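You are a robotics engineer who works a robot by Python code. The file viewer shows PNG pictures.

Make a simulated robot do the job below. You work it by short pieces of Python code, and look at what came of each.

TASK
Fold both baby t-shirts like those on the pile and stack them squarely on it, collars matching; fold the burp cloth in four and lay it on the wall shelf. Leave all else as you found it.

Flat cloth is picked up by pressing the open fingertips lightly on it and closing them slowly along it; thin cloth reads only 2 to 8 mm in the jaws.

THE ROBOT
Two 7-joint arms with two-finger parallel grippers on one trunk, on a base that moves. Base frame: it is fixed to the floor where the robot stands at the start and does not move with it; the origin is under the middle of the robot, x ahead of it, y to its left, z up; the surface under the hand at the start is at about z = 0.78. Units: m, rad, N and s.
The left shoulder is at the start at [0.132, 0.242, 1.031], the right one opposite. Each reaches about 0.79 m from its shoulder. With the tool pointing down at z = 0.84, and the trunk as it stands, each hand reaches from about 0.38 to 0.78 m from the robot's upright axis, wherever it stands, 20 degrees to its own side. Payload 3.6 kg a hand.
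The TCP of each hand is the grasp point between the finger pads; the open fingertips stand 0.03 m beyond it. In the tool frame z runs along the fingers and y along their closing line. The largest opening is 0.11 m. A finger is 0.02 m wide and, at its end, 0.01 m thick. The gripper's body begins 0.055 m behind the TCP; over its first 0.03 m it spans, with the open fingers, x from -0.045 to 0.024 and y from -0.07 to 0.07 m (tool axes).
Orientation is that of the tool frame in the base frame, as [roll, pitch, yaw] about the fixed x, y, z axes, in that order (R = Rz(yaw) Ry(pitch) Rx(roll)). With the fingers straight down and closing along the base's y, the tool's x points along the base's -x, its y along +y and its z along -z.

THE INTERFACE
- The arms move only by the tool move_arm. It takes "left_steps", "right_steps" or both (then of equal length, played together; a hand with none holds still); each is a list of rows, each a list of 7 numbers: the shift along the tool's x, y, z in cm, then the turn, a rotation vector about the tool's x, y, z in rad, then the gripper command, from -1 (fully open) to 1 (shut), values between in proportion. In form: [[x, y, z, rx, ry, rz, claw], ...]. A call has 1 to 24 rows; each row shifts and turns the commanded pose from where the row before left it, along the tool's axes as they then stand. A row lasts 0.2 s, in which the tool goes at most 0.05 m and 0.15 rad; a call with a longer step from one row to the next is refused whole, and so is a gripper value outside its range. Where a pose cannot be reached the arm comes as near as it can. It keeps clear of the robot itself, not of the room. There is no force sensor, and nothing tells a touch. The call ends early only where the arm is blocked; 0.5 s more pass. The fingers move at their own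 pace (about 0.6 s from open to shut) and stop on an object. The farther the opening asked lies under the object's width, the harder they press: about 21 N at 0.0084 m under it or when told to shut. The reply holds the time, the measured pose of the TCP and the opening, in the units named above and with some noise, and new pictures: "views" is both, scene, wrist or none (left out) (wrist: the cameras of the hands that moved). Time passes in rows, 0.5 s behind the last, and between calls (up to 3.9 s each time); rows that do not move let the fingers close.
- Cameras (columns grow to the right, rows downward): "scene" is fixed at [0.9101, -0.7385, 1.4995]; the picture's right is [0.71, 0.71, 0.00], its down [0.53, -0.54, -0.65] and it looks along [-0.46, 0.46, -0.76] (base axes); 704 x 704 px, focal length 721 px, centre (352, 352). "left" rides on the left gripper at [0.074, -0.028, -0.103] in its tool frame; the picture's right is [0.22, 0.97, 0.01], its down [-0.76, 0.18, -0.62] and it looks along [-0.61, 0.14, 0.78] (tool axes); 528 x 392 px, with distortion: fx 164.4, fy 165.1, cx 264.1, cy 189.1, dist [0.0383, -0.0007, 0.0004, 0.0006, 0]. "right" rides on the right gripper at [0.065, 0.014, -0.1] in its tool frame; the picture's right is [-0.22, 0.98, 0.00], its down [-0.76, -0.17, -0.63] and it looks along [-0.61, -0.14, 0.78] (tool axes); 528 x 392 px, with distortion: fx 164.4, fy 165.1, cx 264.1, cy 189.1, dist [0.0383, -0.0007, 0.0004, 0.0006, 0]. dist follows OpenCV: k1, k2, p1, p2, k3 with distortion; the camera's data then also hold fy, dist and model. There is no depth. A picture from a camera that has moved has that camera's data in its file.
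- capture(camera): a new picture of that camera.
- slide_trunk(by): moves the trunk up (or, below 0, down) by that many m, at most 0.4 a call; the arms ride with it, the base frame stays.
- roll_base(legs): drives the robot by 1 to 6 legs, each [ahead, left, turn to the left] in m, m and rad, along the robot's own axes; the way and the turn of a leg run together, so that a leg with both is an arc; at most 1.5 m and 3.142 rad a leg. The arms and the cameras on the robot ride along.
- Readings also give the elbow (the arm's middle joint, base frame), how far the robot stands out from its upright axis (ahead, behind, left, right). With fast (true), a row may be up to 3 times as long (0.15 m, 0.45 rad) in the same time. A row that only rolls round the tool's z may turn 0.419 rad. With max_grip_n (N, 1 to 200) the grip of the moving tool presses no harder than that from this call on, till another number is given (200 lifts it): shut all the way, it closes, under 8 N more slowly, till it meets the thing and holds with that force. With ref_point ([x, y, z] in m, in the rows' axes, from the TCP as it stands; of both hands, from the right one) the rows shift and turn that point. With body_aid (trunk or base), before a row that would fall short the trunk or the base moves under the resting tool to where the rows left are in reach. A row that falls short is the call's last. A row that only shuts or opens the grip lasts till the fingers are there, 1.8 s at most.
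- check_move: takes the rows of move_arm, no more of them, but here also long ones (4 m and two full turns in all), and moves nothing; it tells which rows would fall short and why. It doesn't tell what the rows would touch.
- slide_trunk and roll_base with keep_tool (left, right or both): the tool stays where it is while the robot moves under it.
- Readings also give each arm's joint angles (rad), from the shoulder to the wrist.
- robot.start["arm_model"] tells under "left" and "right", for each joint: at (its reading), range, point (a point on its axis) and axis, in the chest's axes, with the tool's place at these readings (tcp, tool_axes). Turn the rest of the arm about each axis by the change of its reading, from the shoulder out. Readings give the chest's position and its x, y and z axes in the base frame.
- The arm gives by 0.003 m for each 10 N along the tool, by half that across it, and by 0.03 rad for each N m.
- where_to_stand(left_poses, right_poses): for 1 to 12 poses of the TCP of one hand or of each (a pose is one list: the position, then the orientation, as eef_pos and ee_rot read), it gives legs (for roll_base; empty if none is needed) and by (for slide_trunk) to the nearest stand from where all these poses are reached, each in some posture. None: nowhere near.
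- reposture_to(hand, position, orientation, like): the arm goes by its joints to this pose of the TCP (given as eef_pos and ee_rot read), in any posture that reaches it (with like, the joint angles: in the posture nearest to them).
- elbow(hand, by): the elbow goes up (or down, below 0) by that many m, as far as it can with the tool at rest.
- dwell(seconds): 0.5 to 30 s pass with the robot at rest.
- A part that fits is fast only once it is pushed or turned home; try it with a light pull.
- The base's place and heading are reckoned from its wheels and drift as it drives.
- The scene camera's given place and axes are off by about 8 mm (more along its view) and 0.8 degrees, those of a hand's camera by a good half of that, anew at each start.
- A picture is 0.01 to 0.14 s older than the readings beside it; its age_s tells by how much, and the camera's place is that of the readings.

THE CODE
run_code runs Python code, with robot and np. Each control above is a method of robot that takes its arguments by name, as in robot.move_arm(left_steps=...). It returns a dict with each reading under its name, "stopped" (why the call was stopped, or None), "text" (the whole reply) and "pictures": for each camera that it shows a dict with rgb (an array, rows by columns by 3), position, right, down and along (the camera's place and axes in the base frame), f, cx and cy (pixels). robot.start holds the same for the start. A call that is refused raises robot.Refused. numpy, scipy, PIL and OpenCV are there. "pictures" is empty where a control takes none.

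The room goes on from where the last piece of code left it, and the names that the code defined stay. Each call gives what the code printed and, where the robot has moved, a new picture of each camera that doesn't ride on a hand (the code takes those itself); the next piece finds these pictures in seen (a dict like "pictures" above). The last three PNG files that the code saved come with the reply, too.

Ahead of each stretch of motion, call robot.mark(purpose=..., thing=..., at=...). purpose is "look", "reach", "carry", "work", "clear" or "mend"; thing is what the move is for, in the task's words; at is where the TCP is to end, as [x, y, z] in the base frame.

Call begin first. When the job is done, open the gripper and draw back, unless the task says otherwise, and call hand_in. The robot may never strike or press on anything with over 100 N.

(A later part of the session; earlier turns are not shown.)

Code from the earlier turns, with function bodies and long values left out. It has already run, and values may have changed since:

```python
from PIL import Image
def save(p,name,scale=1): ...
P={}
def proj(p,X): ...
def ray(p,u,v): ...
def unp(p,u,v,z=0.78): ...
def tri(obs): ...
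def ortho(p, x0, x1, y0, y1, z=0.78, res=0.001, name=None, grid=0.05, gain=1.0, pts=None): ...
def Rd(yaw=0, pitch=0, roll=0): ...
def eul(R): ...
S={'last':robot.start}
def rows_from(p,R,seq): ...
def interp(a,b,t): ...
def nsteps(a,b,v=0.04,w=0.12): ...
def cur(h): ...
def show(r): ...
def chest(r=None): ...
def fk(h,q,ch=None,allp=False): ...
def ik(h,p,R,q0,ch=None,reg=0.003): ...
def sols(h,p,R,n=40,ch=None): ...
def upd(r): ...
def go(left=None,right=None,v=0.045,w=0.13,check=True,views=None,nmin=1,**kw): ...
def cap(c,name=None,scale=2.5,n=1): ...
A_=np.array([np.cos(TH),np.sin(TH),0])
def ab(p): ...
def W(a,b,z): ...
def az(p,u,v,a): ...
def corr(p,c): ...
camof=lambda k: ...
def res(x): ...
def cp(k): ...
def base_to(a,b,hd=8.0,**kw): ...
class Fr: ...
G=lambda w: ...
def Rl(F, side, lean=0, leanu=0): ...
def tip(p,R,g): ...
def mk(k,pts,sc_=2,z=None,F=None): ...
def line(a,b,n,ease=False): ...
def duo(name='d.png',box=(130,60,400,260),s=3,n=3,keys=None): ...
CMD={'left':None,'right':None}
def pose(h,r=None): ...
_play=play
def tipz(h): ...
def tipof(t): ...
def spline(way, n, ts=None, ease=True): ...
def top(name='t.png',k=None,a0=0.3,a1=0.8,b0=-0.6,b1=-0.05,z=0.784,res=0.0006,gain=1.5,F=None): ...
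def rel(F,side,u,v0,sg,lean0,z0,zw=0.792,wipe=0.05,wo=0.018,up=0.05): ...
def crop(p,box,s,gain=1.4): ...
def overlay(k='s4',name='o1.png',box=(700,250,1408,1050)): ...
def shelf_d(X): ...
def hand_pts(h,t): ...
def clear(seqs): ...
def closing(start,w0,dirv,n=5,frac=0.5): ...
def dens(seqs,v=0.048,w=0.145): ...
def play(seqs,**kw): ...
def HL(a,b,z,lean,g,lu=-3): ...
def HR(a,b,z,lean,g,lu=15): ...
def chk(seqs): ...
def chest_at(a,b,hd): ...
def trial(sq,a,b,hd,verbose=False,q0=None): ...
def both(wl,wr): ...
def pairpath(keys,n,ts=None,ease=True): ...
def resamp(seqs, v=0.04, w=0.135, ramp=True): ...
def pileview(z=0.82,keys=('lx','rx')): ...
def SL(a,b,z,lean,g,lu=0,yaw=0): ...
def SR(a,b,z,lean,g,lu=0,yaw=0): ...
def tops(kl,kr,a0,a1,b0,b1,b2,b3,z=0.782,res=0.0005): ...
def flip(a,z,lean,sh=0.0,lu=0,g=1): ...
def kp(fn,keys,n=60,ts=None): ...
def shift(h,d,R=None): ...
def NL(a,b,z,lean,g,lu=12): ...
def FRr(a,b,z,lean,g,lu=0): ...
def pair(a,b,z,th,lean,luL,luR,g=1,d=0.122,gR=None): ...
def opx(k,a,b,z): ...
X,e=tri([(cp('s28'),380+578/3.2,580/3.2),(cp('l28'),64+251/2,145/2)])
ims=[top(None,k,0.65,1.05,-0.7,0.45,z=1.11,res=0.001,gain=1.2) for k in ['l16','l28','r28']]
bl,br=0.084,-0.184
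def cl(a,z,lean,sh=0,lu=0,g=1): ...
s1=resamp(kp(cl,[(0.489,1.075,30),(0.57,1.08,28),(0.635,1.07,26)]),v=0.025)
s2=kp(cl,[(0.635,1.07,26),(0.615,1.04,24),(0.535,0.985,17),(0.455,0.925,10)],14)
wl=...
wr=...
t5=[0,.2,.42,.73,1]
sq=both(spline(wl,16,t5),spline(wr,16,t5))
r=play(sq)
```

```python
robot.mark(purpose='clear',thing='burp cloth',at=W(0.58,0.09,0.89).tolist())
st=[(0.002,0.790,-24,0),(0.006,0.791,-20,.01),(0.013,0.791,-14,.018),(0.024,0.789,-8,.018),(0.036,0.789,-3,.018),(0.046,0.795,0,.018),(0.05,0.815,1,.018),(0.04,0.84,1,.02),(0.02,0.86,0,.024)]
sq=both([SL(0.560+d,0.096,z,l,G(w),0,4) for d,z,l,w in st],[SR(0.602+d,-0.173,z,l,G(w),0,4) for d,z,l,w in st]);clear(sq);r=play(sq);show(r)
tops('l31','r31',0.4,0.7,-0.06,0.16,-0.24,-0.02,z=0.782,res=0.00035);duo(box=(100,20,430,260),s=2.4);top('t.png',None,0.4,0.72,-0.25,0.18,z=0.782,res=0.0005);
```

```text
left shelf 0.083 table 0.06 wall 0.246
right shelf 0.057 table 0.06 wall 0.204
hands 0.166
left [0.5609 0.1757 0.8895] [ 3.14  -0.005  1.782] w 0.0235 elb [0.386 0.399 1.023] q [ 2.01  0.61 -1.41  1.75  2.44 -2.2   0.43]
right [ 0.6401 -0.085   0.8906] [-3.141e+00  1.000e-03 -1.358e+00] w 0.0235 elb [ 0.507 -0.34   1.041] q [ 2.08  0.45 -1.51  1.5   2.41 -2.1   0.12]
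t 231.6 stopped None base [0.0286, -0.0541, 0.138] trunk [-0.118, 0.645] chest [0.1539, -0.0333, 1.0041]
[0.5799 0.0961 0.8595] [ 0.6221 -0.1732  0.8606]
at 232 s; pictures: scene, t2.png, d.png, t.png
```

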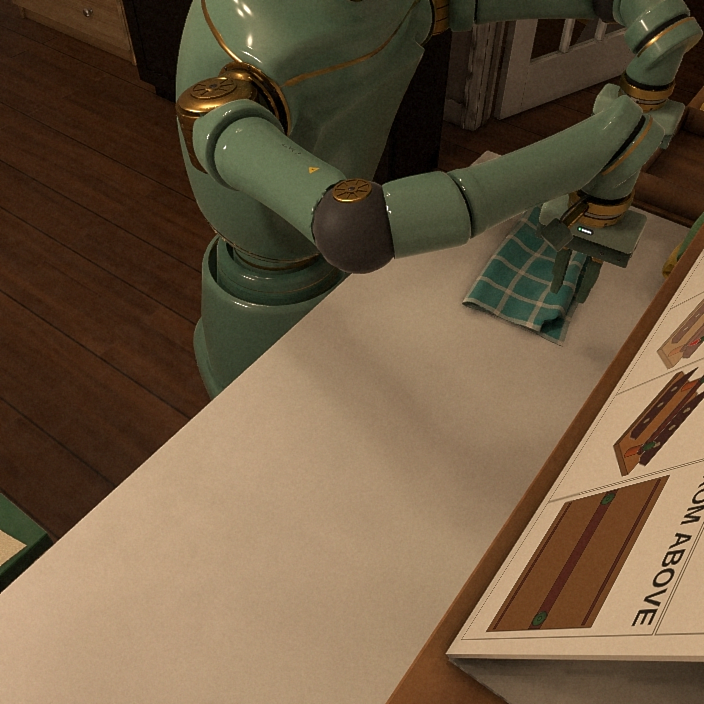

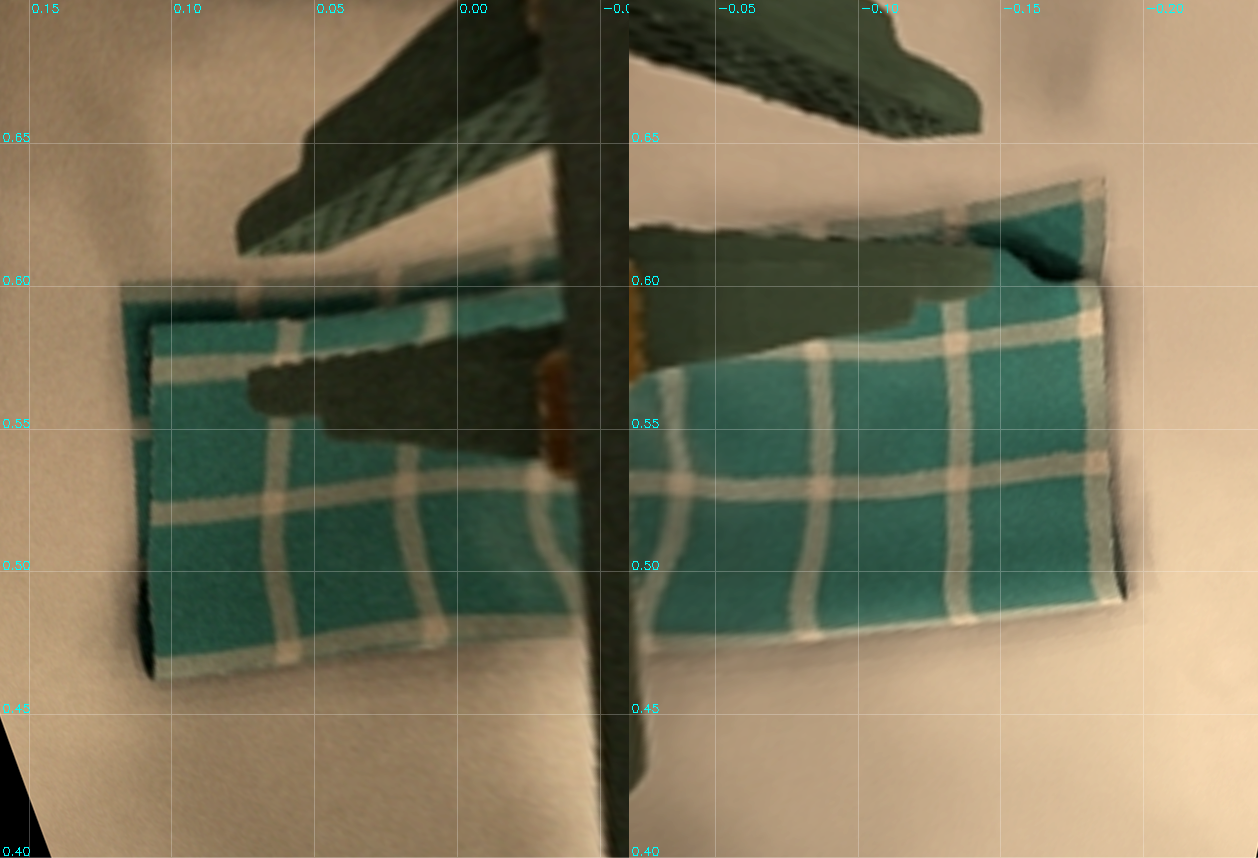

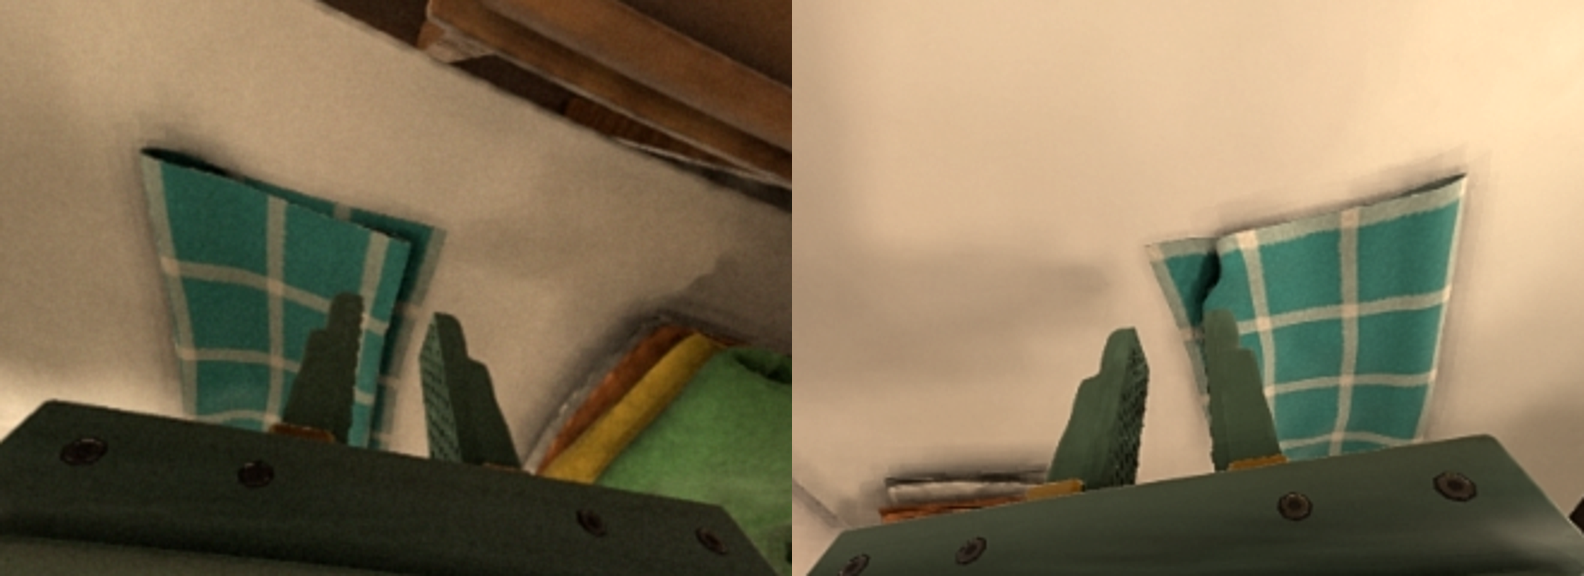

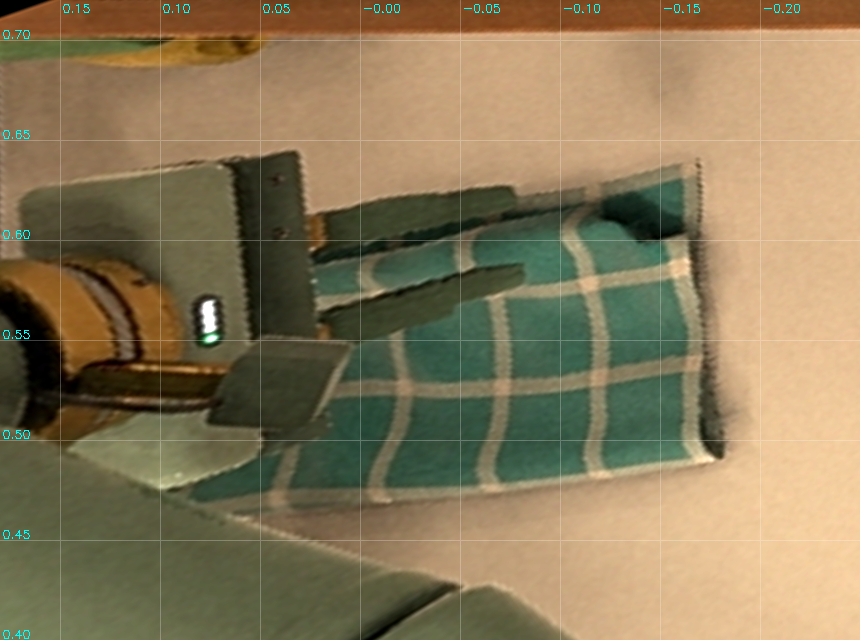

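```python
gL=SL(0.480,0.091,0.7778,4,G(0.032),0,5);gR=SR(0.503,-0.176,0.7792,4,G(0.032),0,4)
hL=SL(0.480,0.091,0.80,4,G(0.032),0,5);hR=SR(0.503,-0.176,0.80,4,G(0.032),0,4)
robot.mark(purpose='mend',thing='burp cloth, free its tucked edge',at=gL[0].tolist())
sq=resamp(both(spline([cur('left'),SL(0.505,0.092,0.835,3,G(0.032),0,5),hL],30,[0,.65,1],ease=False),spline([cur('right'),SR(0.53,-0.175,0.835,3,G(0.032),0,4),hR],30,[0,.65,1],ease=False)))
sq['left']+=line(hL,gL,3,True)+closing(gL,0.032,A_,n=6,frac=0.3);sq['right']+=line(hR,gR,3,True)+closing(gR,0.032,A_,n=6,frac=0.3)
r=play(sq,press=('left','right'));print(ab(tipz('left')),ab(tipz('right')),r['left_grip_width'],r['right_grip_width'])
if min(r['left_grip_width'],r['right_grip_width'])>0.001:
    sq=resamp(both(spline([cur('left'),SL(0.505,0.091,0.83,4,1,0,5),SL(0.55,0.092,0.90,8,1,0,4),SL(0.595,0.093,0.96,14,1,0,3)],30,ease=False),spline([cur('right'),SR(0.528,-0.176,0.83,4,1,0,4),SR(0.568,-0.175,0.90,8,1,0,3),SR(0.605,-0.175,0.96,14,1,0,3)],30,ease=False)),v=0.03)
    clear(sq);r=play(sq);show(r)
duo(box=(100,20,430,260),s=2.4);P['sx']=cap('scene',n=3);Image.fromarray(crop(P['sx'],(420,110,700,360),4.2,1.8)).save('c.png')
```

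```text
[0.48835985 0.09069274 0.78176703] [ 0.51117354 -0.17549118  0.78226687] 0.0065 0.0065
left shelf 0.107 table 0.093 wall 0.305
right shelf 0.098 table 0.094 wall 0.296
hands 0.161
left [0.5697 0.1736 0.9896] [ 2.902e+00 -1.000e-03  1.759e+00] w 0.0027 elb [0.377 0.395 1.079] q [ 2.22  0.6  -1.36  1.76  2.47 -2.27  0.48]
right [ 0.6173 -0.0905  0.9896] [-2.899  0.003 -1.382] w 0.0019 elb [ 0.486 -0.365  1.099] q [ 2.29  0.53 -1.47  1.69  2.41 -2.1   0.27]
t 241.8 stopped None base [0.0286, -0.0541, 0.138] trunk [-0.118, 0.645] chest [0.1542, -0.0336, 1.0043]
at 242 s; pictures: scene, d.png, c.png
```

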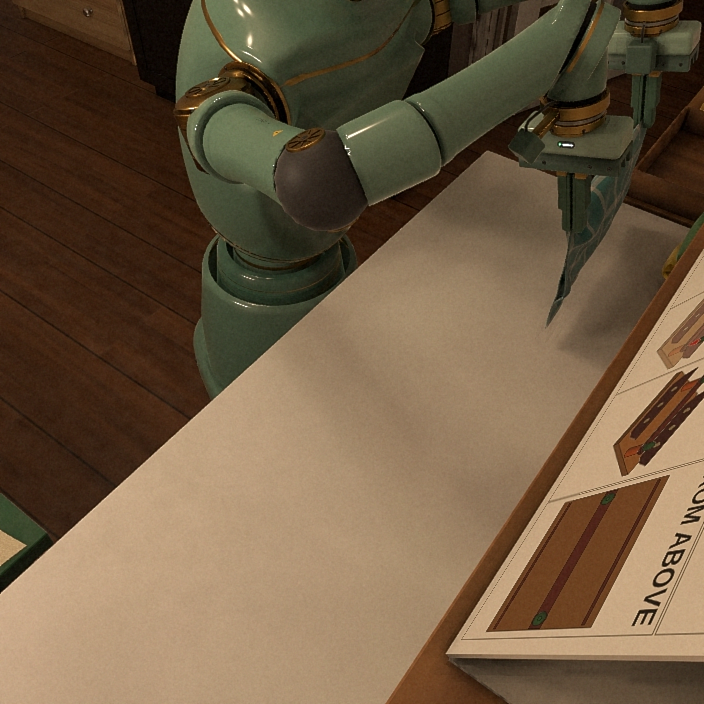

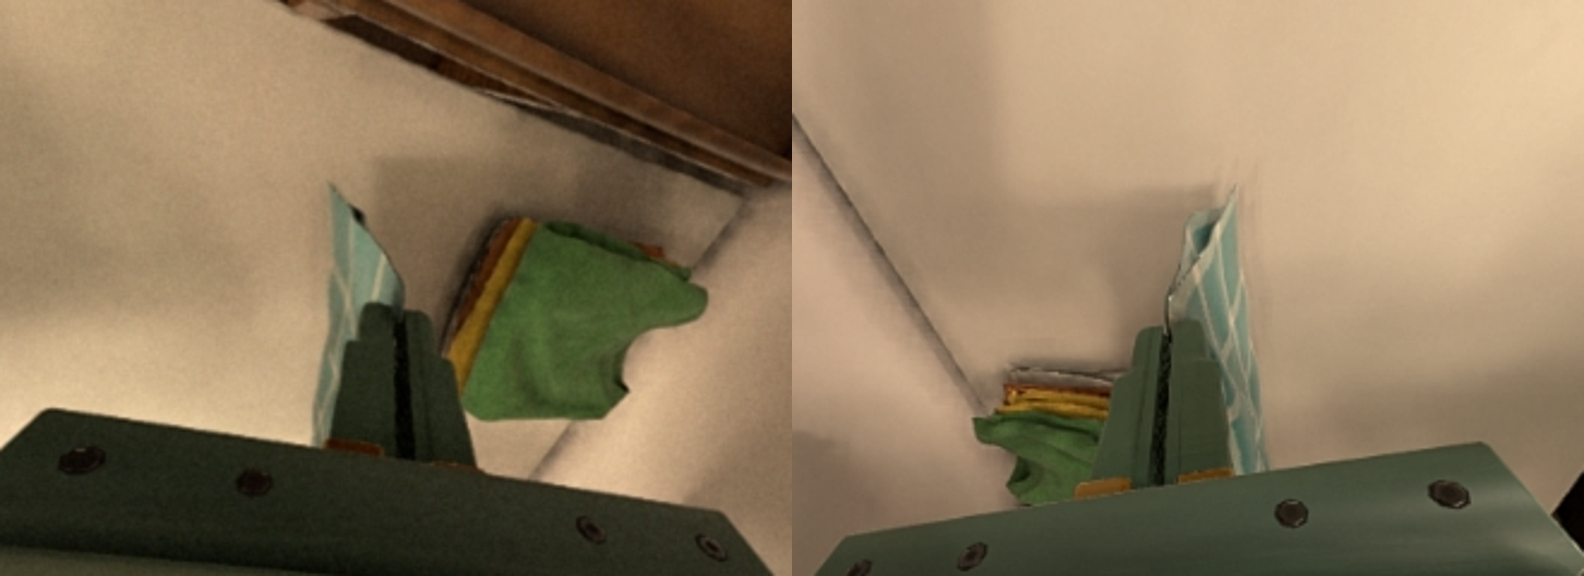

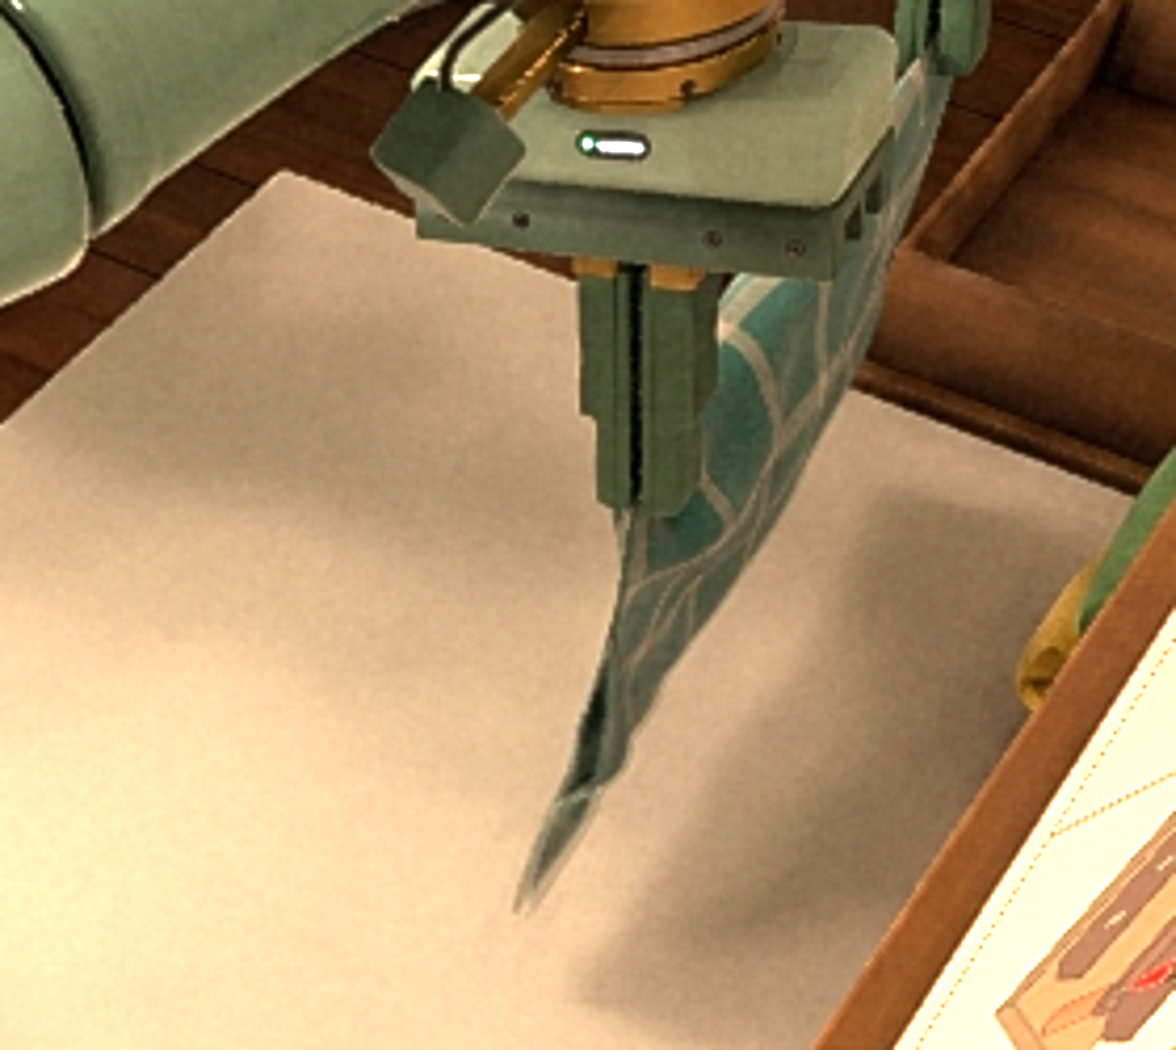

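```python
P['s90']=cap('scene',n=4)
P['l90']=cap('left',n=4);P['r90']=cap('right',n=4)
Image.fromarray(crop(P['s90'],(0,0,704,704),1.6,1.2)).save('a.png')
Image.fromarray(np.hstack([crop(P['l90'],(0,0,528,392),1.8,1.3),crop(P['r90'],(0,0,528,392),1.8,1.3)])).save('b.png')
u=proj(cp('s90'),W(0.6,-0.04,0.88));print(u)
Image.fromarray(crop(P['s90'],(int(u[0]-140),int(u[1]-120),int(u[0]+140),int(u[1]+120)),4.5,1.4)).save('c.png')
show(S['last'])
```

```text
[593.46439906 228.22006727   0.97882955]
left [0.5697 0.1736 0.9896] [ 2.902e+00 -1.000e-03  1.759e+00] w 0.0027 elb [0.377 0.395 1.079] q [ 2.22  0.6  -1.36  1.76  2.47 -2.27  0.48]
right [ 0.6173 -0.0905  0.9896] [-2.899  0.003 -1.382] w 0.0019 elb [ 0.486 -0.365  1.099] q [ 2.29  0.53 -1.47  1.69  2.41 -2.1   0.27]
t 241.8 stopped None base [0.0286, -0.0541, 0.138] trunk [-0.118, 0.645] chest [0.1542, -0.0336, 1.0043]
at 244 s; pictures: a.png, b.png, c.png
```

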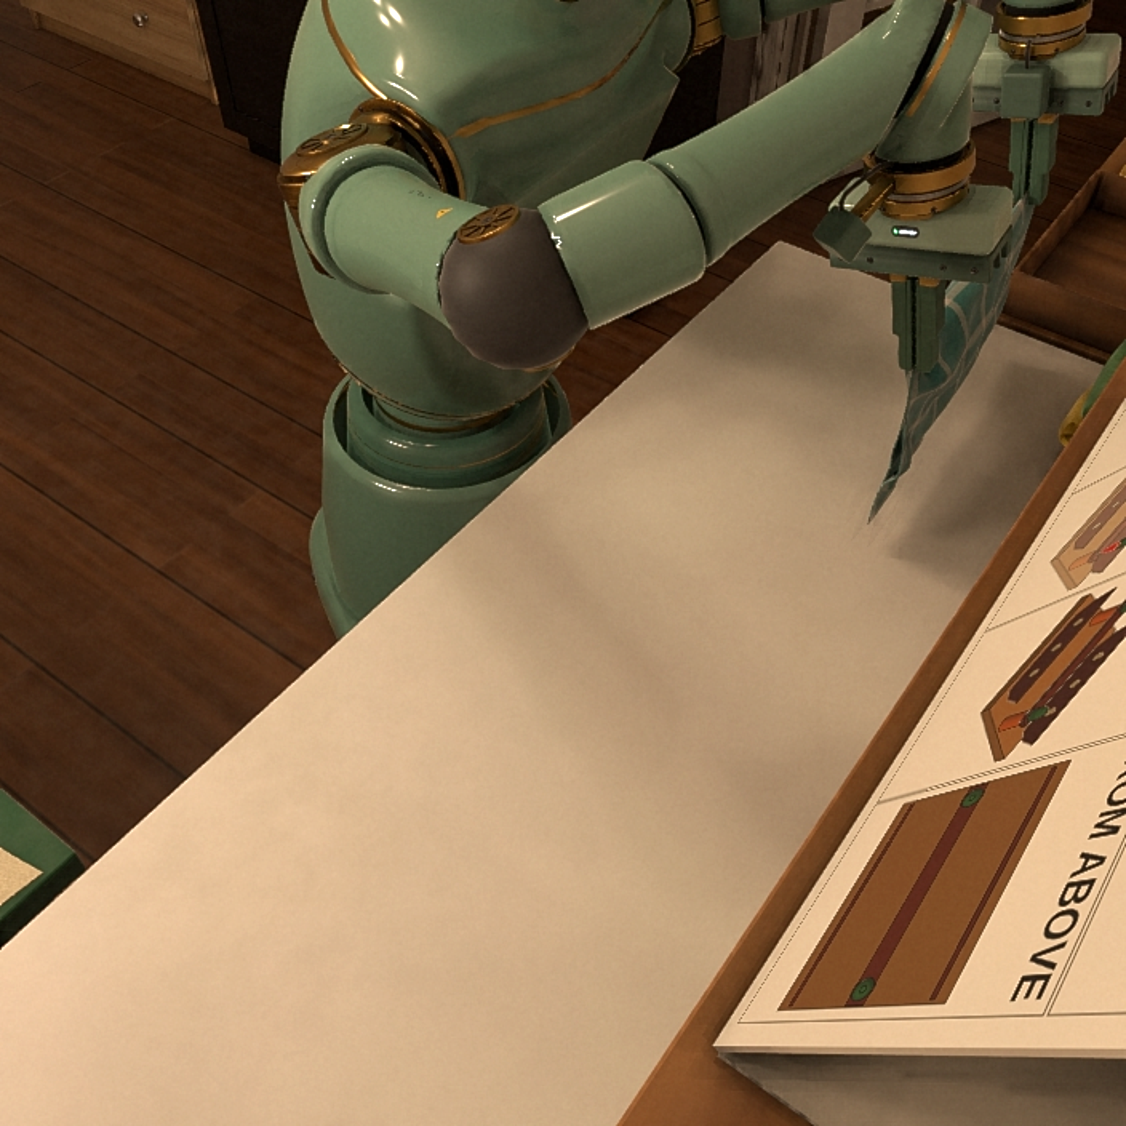

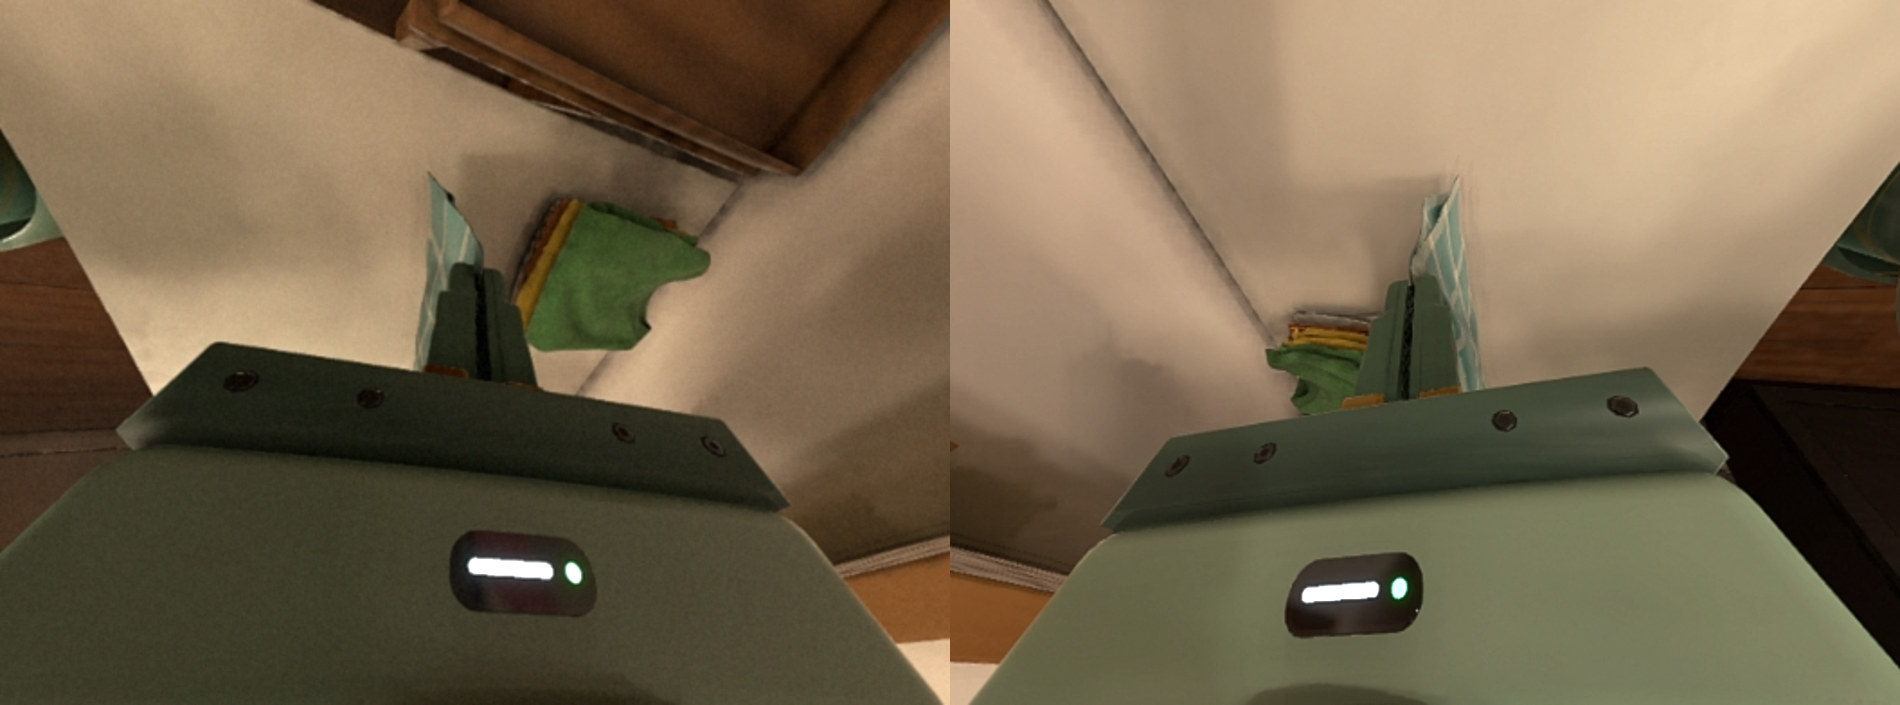

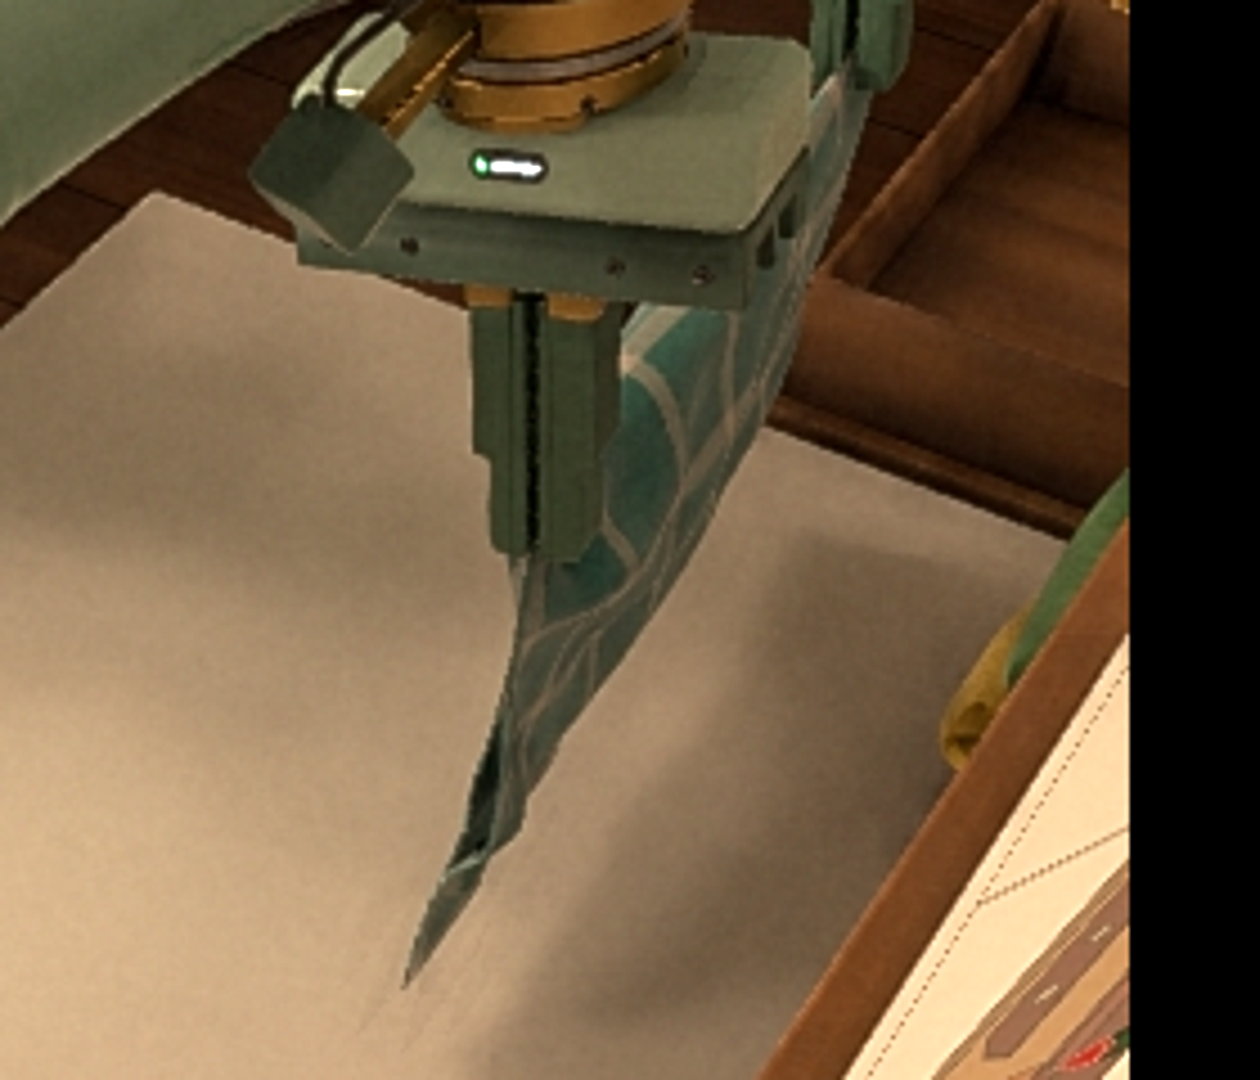

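```python
P['s90']=cap('scene',n=8)
P['l90']=cap('left',n=8);P['r90']=cap('right',n=8)
Image.fromarray(np.hstack([crop(P['l90'],(215,80,295,180),9,1.5),crop(P['r90'],(235,80,315,180),9,1.4)])).save('b.png')
Image.fromarray(crop(P['s90'],(525,220,605,345),9,1.7)).save('c.png')
```

```text
at 244 s; pictures: b.png, c.png
```

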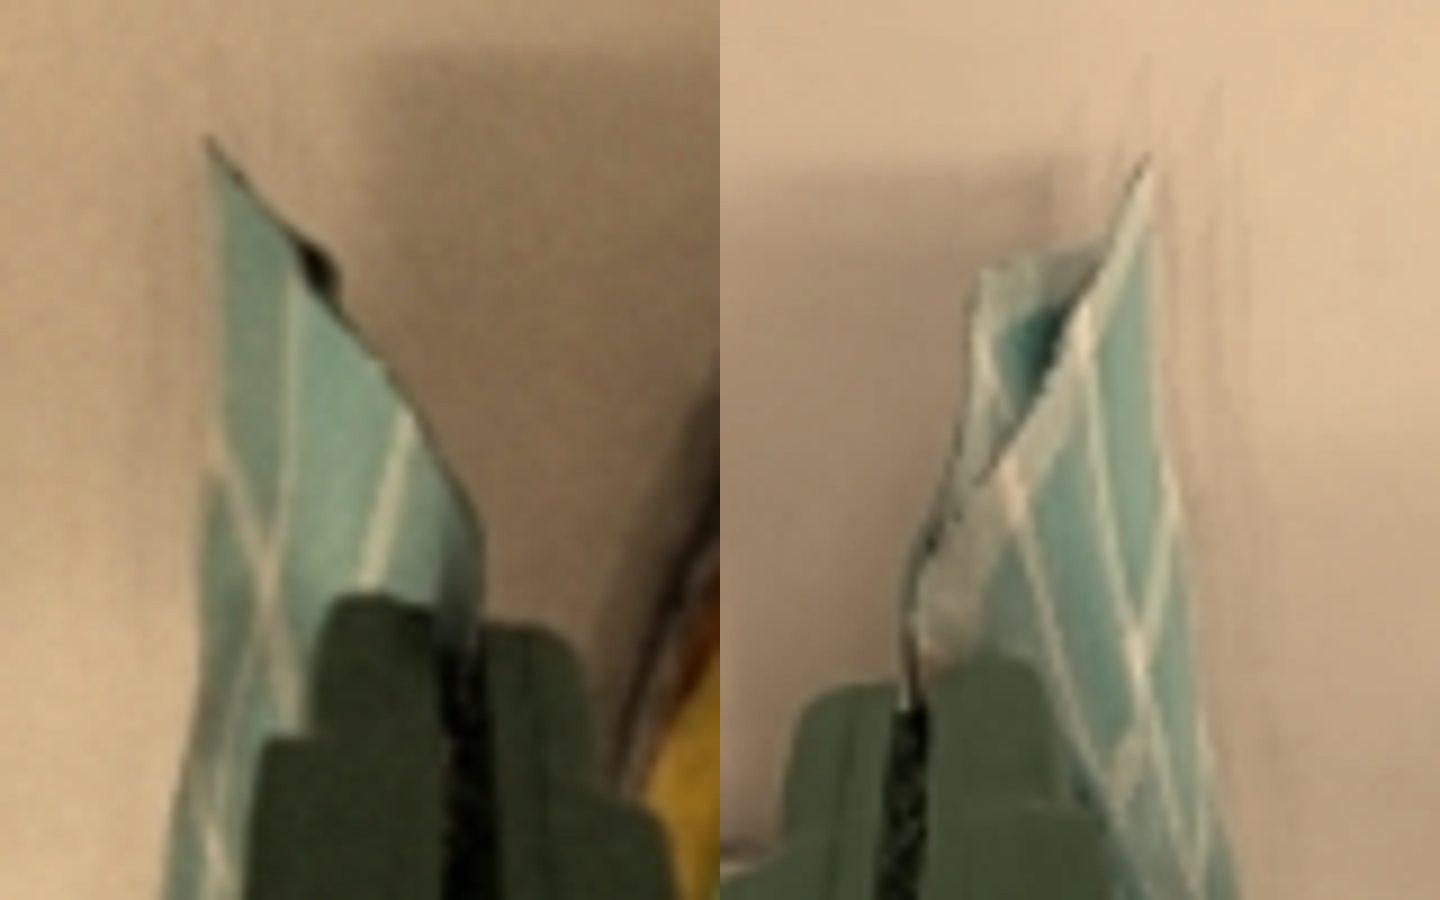

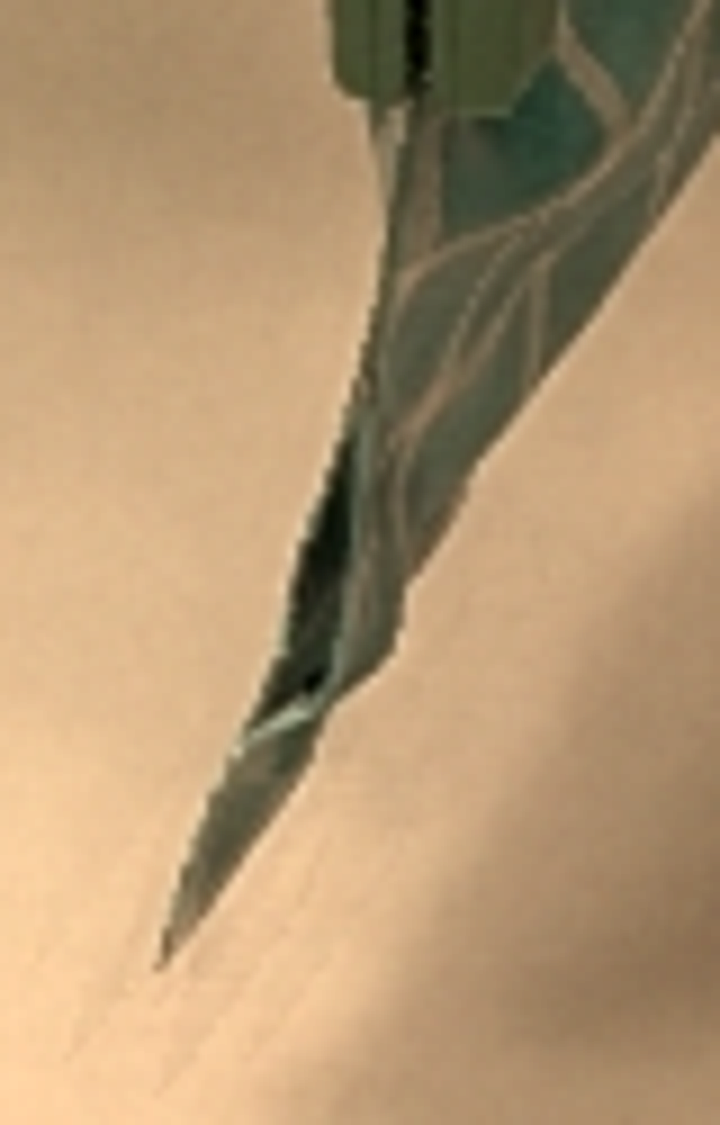

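```python
def bp(a,z,lean=14,g=1,sh=0,lu=0): return SL(a-0.005,0.093+sh,z,lean,g,-lu,3),SR(a+0.005,-0.175+sh,z,lean,g,lu,3)
ks=[(0.585,0.975),(0.555,1.0),(0.50,1.02),(0.60,0.975),(0.50,1.02),(0.60,0.975),(0.50,1.02),(0.56,0.985),(0.56,0.98)]
o=[bp(*k) for k in ks];sq=both([x[0] for x in o],[x[1] for x in o])
clear(sq);chk(sq)
```

```text
left shelf 0.104 table 0.262 wall 0.305
right shelf 0.095 table 0.262 wall 0.296
hands 0.162
every row is in reach
at 244 s; pictures: scene
```

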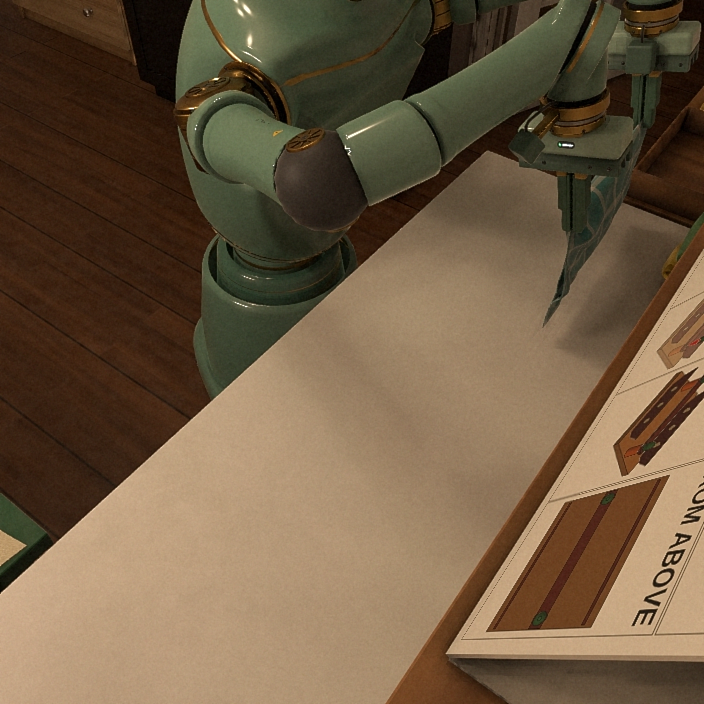

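```python
robot.mark(purpose='mend',thing='burp cloth',at=[float(x) for x in sq['right'][-1][0]])
r=_play(sq,check=False,fast=True)
CMD['left']=CMD['right']=None
show(r)
def look3(k):
    P['s'+k]=cap('scene',n=6);P['l'+k]=cap('left',n=6);P['r'+k]=cap('right',n=6)
    Image.fromarray(np.hstack([crop(P['l'+k],(200,70,310,190),7,1.5),crop(P['r'+k],(220,70,330,190),7,1.4)])).save('b.png')
    m=(tipz('left')+tipz('right'))/2
    u=proj(cp('s'+k),m-[0,0,0.08])
    Image.fromarray(crop(P['s'+k],(int(u[0]-90),int(u[1]-110),int(u[0]+70),int(u[1]+120)),5,1.6)).save('c.png')
look3('91')
```

```text
left [0.5267 0.1674 1.0095] [2.897 0.    1.767] w 0.0027 elb [0.36  0.405 1.102] q [ 2.31  0.64 -1.38  1.9   2.58 -2.27  0.59]
right [ 0.5741 -0.0968  1.0107] [-2.897 -0.003 -1.382] w 0.0019 elb [ 0.472 -0.379  1.12 ] q [ 2.38  0.57 -1.47  1.82  2.52 -2.13  0.39]
t 246.6 stopped None base [0.0286, -0.0541, 0.138] trunk [-0.118, 0.645] chest [0.1538, -0.0337, 1.0044]
at 247 s; pictures: scene, b.png, c.png
```

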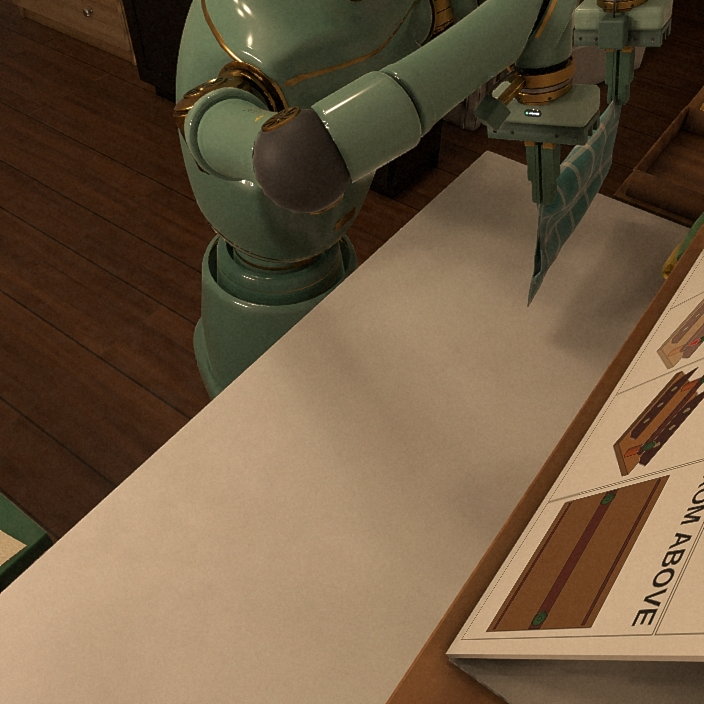

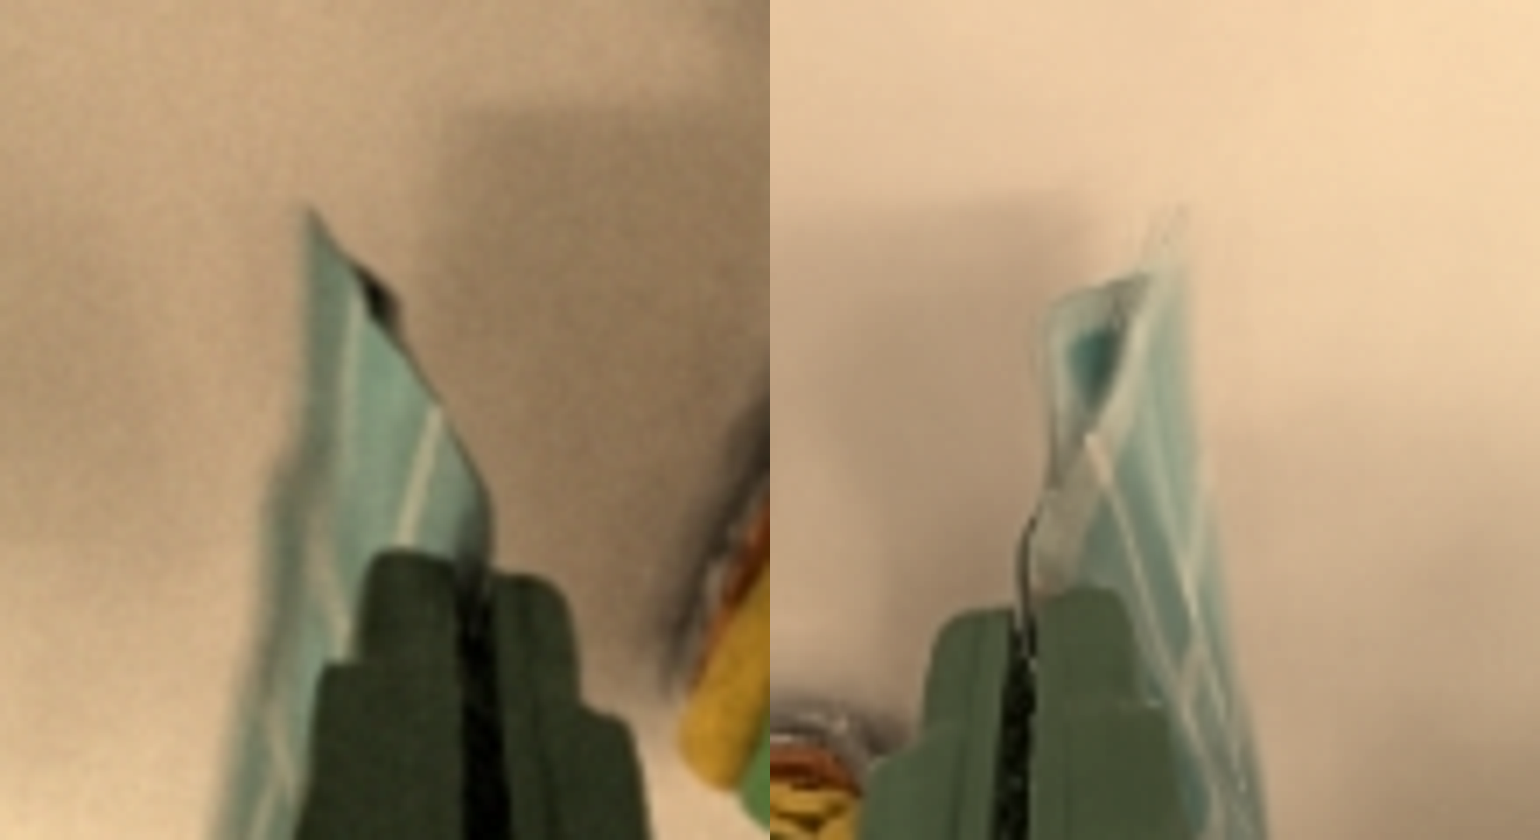

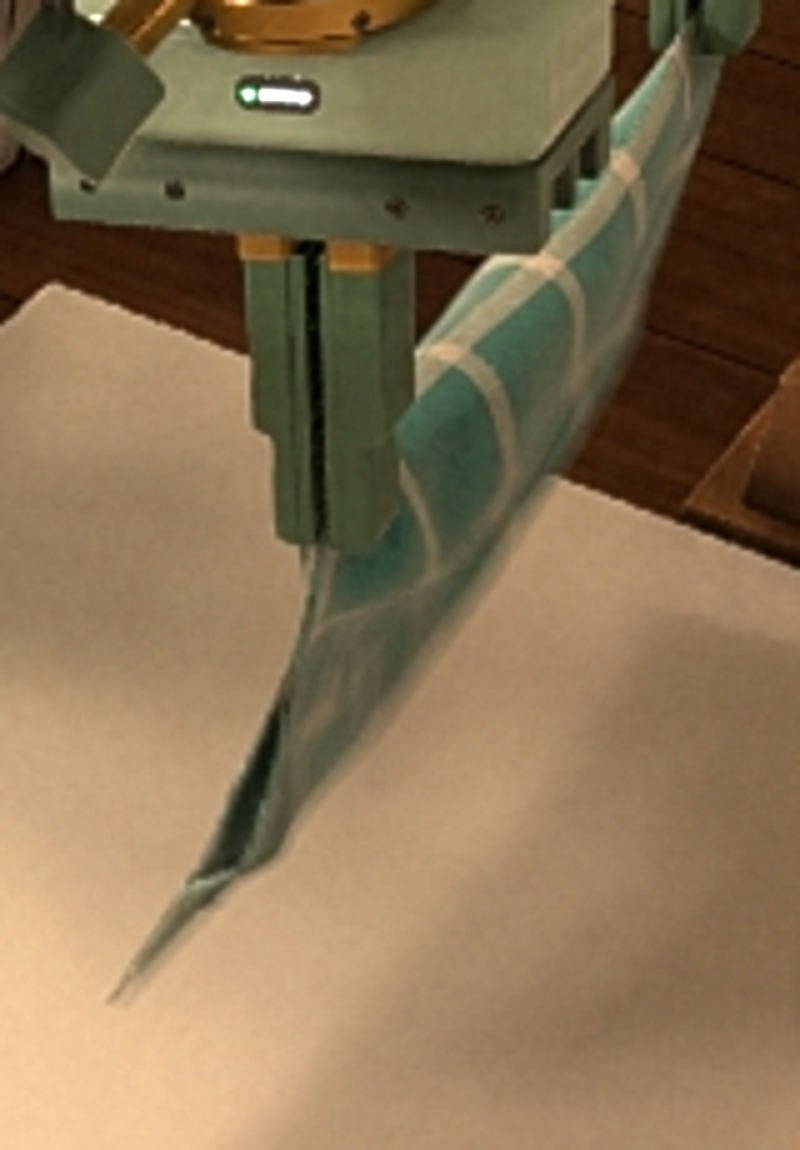

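```python
look3('92')
sq=kp(bp,[(0.56,0.98,14),(0.47,0.97,4),(0.425,0.94,-4),(0.44,0.915,-6),(0.48,0.885,-8),(0.505,0.868,-10)],60)
sq=resamp(sq,0.03);print(len(sq['left']));clear(sq);chk(sq)
```

```text
10
left shelf 0.157 table 0.161 wall 0.356
right shelf 0.147 table 0.161 wall 0.347
hands 0.162
every row is in reach
at 249 s; pictures: scene, b.png, c.png
```

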